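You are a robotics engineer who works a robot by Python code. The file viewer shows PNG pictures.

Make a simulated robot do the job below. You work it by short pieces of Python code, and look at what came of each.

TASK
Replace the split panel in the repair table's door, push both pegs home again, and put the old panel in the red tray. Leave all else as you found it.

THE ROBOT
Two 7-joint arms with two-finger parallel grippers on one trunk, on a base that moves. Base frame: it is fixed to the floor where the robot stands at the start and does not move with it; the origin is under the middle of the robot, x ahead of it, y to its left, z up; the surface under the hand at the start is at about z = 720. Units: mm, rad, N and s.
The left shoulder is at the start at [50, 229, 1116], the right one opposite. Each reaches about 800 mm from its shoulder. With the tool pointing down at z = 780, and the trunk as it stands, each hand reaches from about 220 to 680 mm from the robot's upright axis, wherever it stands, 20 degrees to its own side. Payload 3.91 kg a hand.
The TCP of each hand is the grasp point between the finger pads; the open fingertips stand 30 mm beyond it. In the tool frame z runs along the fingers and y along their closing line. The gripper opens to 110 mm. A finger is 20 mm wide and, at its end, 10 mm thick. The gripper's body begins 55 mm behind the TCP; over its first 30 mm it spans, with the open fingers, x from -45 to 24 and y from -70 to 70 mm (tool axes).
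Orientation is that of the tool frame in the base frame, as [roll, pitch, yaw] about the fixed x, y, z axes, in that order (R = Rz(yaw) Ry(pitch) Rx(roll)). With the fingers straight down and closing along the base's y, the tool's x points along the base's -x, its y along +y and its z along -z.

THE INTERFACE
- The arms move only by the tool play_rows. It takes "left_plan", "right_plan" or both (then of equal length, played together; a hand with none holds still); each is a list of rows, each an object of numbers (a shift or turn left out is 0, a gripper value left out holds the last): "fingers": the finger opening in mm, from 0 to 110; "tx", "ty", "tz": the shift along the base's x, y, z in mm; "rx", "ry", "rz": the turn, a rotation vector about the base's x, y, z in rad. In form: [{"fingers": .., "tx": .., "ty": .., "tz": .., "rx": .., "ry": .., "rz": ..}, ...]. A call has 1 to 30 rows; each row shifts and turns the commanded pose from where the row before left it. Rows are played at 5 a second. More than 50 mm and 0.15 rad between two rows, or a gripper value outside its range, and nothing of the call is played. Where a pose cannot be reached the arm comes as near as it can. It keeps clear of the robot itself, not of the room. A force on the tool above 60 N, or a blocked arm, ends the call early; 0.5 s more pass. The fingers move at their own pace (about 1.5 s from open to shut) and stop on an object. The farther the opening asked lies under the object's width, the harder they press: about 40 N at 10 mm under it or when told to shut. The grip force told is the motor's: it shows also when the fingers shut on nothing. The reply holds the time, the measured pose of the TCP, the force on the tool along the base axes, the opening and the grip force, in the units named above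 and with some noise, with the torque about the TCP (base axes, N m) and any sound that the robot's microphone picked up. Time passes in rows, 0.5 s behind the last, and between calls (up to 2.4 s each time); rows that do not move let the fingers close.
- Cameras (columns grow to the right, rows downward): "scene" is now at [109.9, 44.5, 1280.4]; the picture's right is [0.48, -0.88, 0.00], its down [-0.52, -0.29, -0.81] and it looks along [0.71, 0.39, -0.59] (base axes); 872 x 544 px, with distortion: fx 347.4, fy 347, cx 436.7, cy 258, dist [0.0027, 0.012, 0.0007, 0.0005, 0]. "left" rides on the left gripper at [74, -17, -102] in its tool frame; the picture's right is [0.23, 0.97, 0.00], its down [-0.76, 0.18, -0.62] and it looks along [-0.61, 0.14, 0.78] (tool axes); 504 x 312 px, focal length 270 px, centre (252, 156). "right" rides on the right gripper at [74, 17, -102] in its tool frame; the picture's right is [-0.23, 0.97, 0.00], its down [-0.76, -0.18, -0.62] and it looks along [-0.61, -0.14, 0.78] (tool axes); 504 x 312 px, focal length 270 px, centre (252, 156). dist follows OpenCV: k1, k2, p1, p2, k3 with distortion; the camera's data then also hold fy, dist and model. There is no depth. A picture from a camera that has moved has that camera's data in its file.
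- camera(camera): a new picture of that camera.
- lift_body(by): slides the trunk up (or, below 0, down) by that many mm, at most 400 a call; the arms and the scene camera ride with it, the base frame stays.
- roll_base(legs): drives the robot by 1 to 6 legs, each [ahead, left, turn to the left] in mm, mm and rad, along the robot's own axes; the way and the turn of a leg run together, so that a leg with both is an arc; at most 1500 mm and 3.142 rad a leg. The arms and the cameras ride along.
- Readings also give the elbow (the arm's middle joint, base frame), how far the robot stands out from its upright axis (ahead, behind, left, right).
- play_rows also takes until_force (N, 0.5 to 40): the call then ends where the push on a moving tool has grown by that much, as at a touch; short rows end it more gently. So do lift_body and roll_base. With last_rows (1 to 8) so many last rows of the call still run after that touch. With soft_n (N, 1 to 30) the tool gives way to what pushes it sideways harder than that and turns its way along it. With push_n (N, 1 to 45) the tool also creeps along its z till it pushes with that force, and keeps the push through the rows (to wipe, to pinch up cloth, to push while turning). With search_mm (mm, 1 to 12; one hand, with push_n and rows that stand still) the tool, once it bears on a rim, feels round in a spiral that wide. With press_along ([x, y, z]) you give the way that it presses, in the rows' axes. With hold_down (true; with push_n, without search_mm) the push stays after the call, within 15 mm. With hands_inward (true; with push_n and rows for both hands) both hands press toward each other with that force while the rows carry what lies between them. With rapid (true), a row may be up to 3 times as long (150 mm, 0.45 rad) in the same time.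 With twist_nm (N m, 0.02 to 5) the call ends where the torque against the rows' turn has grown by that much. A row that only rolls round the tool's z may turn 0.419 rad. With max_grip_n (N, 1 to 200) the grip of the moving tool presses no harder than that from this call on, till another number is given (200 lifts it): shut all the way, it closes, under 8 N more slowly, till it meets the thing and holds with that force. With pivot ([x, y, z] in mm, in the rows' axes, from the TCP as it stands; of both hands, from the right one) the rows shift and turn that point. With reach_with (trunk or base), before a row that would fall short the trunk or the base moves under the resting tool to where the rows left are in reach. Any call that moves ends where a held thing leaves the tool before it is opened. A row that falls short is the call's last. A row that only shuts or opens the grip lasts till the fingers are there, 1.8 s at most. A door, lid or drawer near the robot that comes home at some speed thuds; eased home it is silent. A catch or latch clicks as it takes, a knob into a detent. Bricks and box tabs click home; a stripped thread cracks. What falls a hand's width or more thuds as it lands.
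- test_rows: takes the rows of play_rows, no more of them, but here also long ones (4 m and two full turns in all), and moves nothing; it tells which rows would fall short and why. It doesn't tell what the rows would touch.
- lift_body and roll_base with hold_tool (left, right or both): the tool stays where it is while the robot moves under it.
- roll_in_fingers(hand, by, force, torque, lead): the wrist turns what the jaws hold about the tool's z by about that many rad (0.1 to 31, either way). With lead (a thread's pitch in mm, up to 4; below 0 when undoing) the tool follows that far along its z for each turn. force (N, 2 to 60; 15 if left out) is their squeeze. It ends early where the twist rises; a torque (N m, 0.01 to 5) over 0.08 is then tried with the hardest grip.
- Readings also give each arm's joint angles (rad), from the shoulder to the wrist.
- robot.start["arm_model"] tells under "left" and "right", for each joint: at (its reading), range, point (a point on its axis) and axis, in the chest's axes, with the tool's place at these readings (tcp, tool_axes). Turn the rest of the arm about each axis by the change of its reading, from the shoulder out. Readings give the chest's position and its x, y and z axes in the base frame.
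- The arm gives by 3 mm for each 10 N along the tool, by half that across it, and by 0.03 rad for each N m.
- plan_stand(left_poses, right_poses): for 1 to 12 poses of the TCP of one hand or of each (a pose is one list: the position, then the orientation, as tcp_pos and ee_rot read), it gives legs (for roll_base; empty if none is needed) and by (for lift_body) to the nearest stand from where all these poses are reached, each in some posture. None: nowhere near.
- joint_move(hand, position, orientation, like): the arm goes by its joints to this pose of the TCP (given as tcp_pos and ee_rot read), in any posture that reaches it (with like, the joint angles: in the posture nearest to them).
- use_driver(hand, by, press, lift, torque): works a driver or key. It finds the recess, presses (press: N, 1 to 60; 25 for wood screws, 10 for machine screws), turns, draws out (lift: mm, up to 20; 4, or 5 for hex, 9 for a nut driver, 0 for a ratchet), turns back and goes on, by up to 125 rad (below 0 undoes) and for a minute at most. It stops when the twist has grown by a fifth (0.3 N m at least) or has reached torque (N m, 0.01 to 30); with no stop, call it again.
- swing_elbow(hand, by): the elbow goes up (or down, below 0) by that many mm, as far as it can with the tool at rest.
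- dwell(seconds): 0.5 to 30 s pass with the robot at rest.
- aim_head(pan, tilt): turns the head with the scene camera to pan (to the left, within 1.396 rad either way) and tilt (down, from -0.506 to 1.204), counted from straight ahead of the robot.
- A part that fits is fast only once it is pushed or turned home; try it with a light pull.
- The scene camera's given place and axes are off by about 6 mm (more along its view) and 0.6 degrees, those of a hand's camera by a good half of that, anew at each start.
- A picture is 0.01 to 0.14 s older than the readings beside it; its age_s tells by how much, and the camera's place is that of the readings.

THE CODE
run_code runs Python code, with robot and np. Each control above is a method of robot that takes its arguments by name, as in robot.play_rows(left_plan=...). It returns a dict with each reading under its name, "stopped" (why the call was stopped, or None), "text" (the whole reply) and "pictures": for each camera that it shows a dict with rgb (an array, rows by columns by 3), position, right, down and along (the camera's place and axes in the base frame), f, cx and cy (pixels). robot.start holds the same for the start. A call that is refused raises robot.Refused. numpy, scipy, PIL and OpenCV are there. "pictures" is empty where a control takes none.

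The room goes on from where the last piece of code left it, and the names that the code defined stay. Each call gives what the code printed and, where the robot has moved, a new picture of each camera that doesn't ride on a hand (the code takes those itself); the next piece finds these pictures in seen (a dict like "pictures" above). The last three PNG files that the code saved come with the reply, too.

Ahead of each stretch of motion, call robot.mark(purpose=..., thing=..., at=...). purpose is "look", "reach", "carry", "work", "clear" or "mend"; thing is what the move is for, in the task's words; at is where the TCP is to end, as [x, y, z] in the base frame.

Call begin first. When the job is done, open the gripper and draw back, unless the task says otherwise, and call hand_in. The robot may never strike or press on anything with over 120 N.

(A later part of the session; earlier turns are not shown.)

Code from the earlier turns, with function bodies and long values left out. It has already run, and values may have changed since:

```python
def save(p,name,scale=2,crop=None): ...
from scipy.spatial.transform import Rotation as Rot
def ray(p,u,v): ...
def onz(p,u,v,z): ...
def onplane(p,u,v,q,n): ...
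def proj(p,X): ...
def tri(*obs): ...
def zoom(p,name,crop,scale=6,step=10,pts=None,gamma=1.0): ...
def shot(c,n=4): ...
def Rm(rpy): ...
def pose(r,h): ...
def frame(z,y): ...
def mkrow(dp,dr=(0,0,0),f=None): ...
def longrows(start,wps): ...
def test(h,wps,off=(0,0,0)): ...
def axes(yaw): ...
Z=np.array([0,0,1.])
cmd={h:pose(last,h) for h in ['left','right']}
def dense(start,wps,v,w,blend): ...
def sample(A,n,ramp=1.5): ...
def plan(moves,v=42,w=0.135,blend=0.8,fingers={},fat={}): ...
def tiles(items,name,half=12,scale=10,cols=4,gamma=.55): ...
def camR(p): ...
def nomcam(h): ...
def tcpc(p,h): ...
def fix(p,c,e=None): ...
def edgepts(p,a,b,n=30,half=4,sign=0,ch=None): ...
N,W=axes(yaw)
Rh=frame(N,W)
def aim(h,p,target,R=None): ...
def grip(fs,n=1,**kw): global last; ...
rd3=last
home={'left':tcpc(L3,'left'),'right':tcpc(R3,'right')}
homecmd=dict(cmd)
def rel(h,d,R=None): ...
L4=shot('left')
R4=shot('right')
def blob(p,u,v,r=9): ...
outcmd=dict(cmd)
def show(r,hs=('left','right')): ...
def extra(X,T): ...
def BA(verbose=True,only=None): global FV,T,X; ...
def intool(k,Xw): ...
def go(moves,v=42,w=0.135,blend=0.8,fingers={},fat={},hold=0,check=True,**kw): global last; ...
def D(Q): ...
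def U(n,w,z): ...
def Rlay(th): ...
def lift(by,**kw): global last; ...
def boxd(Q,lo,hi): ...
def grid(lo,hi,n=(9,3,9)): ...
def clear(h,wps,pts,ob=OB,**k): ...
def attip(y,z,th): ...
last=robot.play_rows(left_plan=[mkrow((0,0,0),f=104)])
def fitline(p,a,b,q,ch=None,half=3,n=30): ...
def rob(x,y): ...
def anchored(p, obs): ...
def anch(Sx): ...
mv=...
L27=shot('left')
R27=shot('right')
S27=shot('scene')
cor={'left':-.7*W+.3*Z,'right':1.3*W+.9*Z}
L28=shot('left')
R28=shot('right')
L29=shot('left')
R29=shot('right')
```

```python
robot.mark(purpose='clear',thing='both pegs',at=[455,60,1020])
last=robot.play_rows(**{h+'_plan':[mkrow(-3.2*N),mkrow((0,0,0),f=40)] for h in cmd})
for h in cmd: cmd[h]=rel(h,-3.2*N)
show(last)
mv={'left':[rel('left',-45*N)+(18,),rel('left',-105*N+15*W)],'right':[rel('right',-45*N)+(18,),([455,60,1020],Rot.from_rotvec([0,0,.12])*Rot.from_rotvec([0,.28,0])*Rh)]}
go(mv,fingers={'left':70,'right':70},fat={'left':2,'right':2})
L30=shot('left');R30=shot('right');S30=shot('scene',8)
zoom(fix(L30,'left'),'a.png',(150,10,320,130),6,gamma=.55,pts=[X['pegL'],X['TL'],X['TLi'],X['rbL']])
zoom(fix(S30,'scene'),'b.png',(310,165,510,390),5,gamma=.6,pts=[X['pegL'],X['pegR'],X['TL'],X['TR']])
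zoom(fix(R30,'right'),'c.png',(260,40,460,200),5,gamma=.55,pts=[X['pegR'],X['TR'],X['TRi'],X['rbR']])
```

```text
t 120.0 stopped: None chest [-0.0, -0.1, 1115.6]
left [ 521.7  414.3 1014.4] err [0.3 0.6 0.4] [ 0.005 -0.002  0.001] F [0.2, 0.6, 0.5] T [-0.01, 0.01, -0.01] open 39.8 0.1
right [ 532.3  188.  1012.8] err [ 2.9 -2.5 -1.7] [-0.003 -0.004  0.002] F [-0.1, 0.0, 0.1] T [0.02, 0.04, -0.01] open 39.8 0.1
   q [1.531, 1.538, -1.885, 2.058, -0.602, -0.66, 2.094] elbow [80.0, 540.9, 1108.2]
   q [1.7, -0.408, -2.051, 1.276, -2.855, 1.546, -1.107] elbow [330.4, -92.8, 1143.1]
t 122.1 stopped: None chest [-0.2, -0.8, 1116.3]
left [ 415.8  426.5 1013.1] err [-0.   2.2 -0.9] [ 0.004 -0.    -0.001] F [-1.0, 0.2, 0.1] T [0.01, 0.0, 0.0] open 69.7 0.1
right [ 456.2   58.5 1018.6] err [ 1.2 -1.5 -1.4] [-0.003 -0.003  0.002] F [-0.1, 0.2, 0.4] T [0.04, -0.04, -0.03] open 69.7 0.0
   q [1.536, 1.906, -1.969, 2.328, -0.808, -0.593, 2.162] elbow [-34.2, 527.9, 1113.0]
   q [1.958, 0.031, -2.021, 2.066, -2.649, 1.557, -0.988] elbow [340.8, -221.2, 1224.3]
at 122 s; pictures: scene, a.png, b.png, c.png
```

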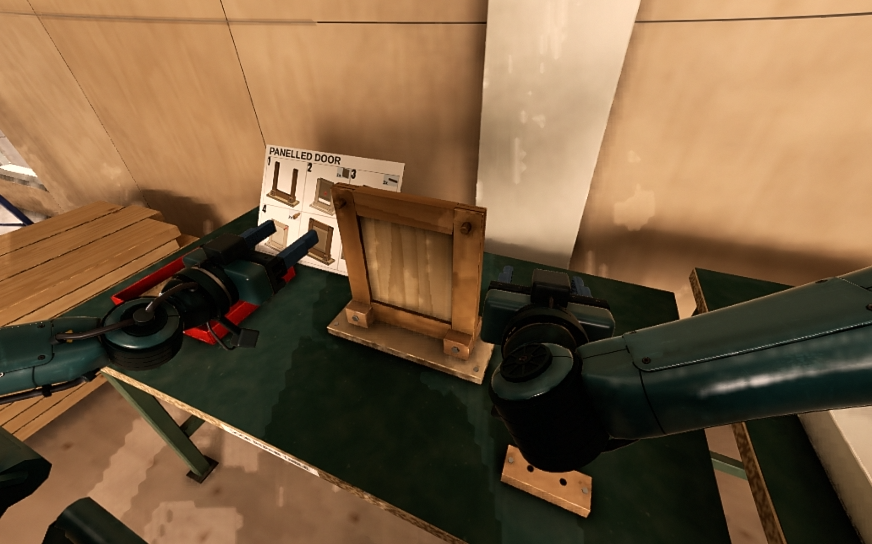

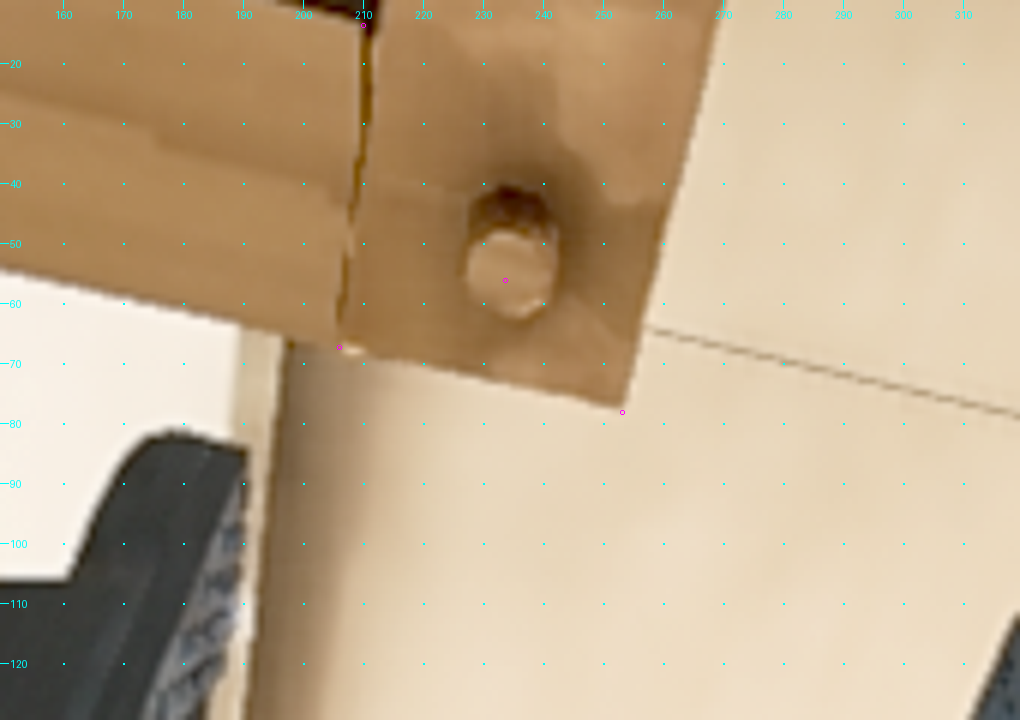

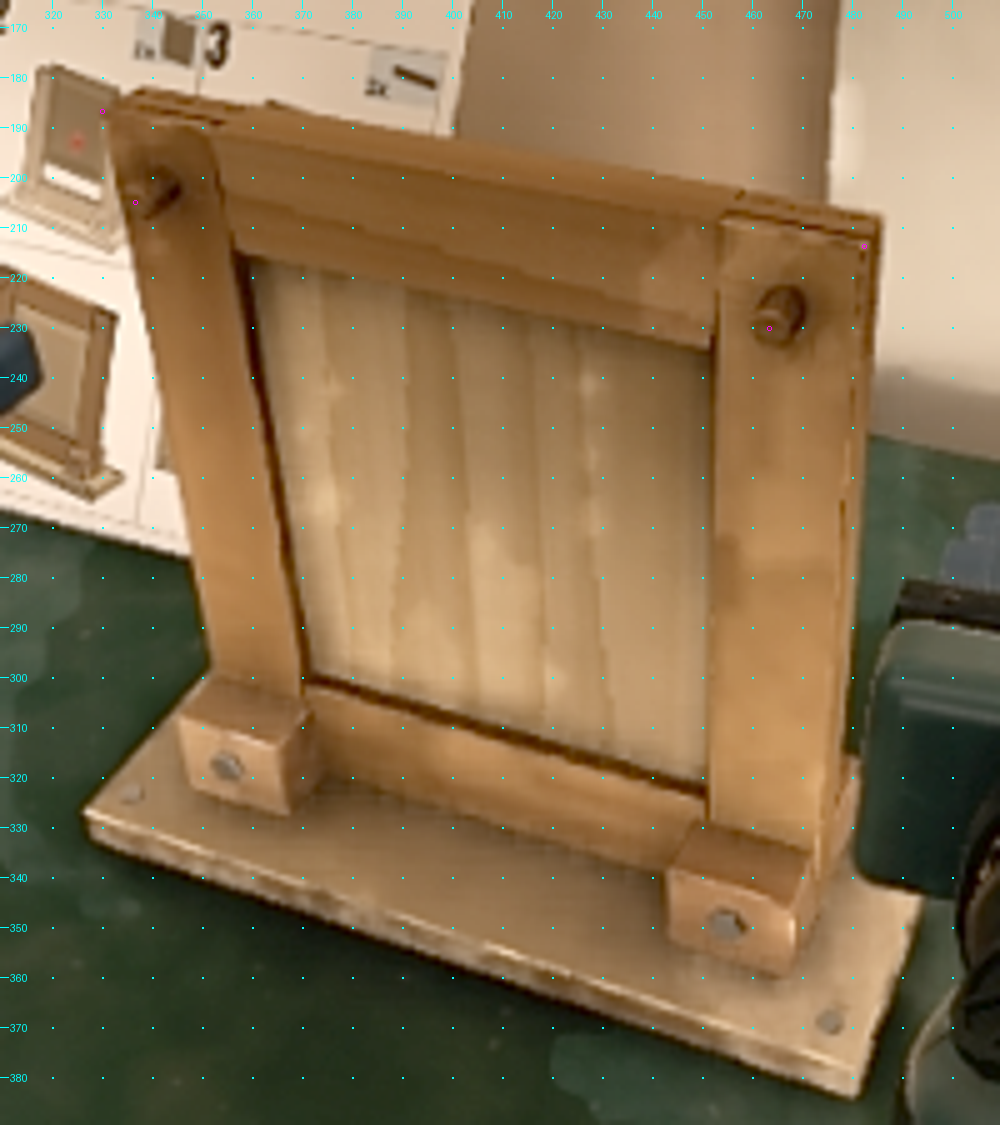

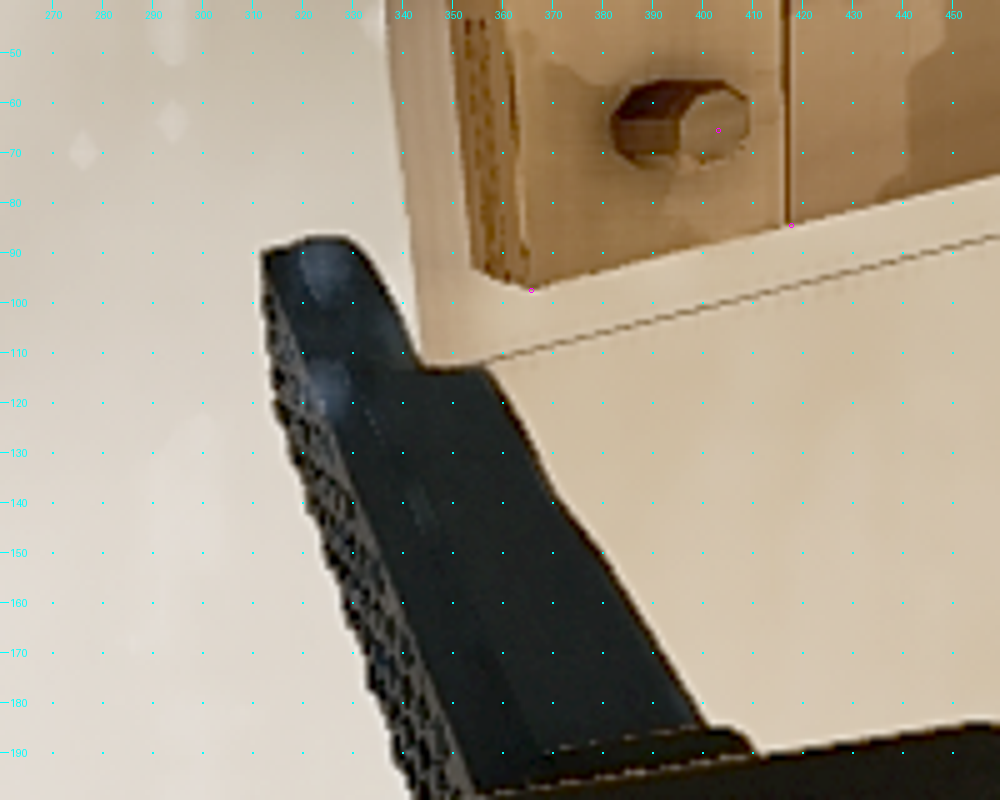

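Request:
hand_in()

```text
Handed in.
```

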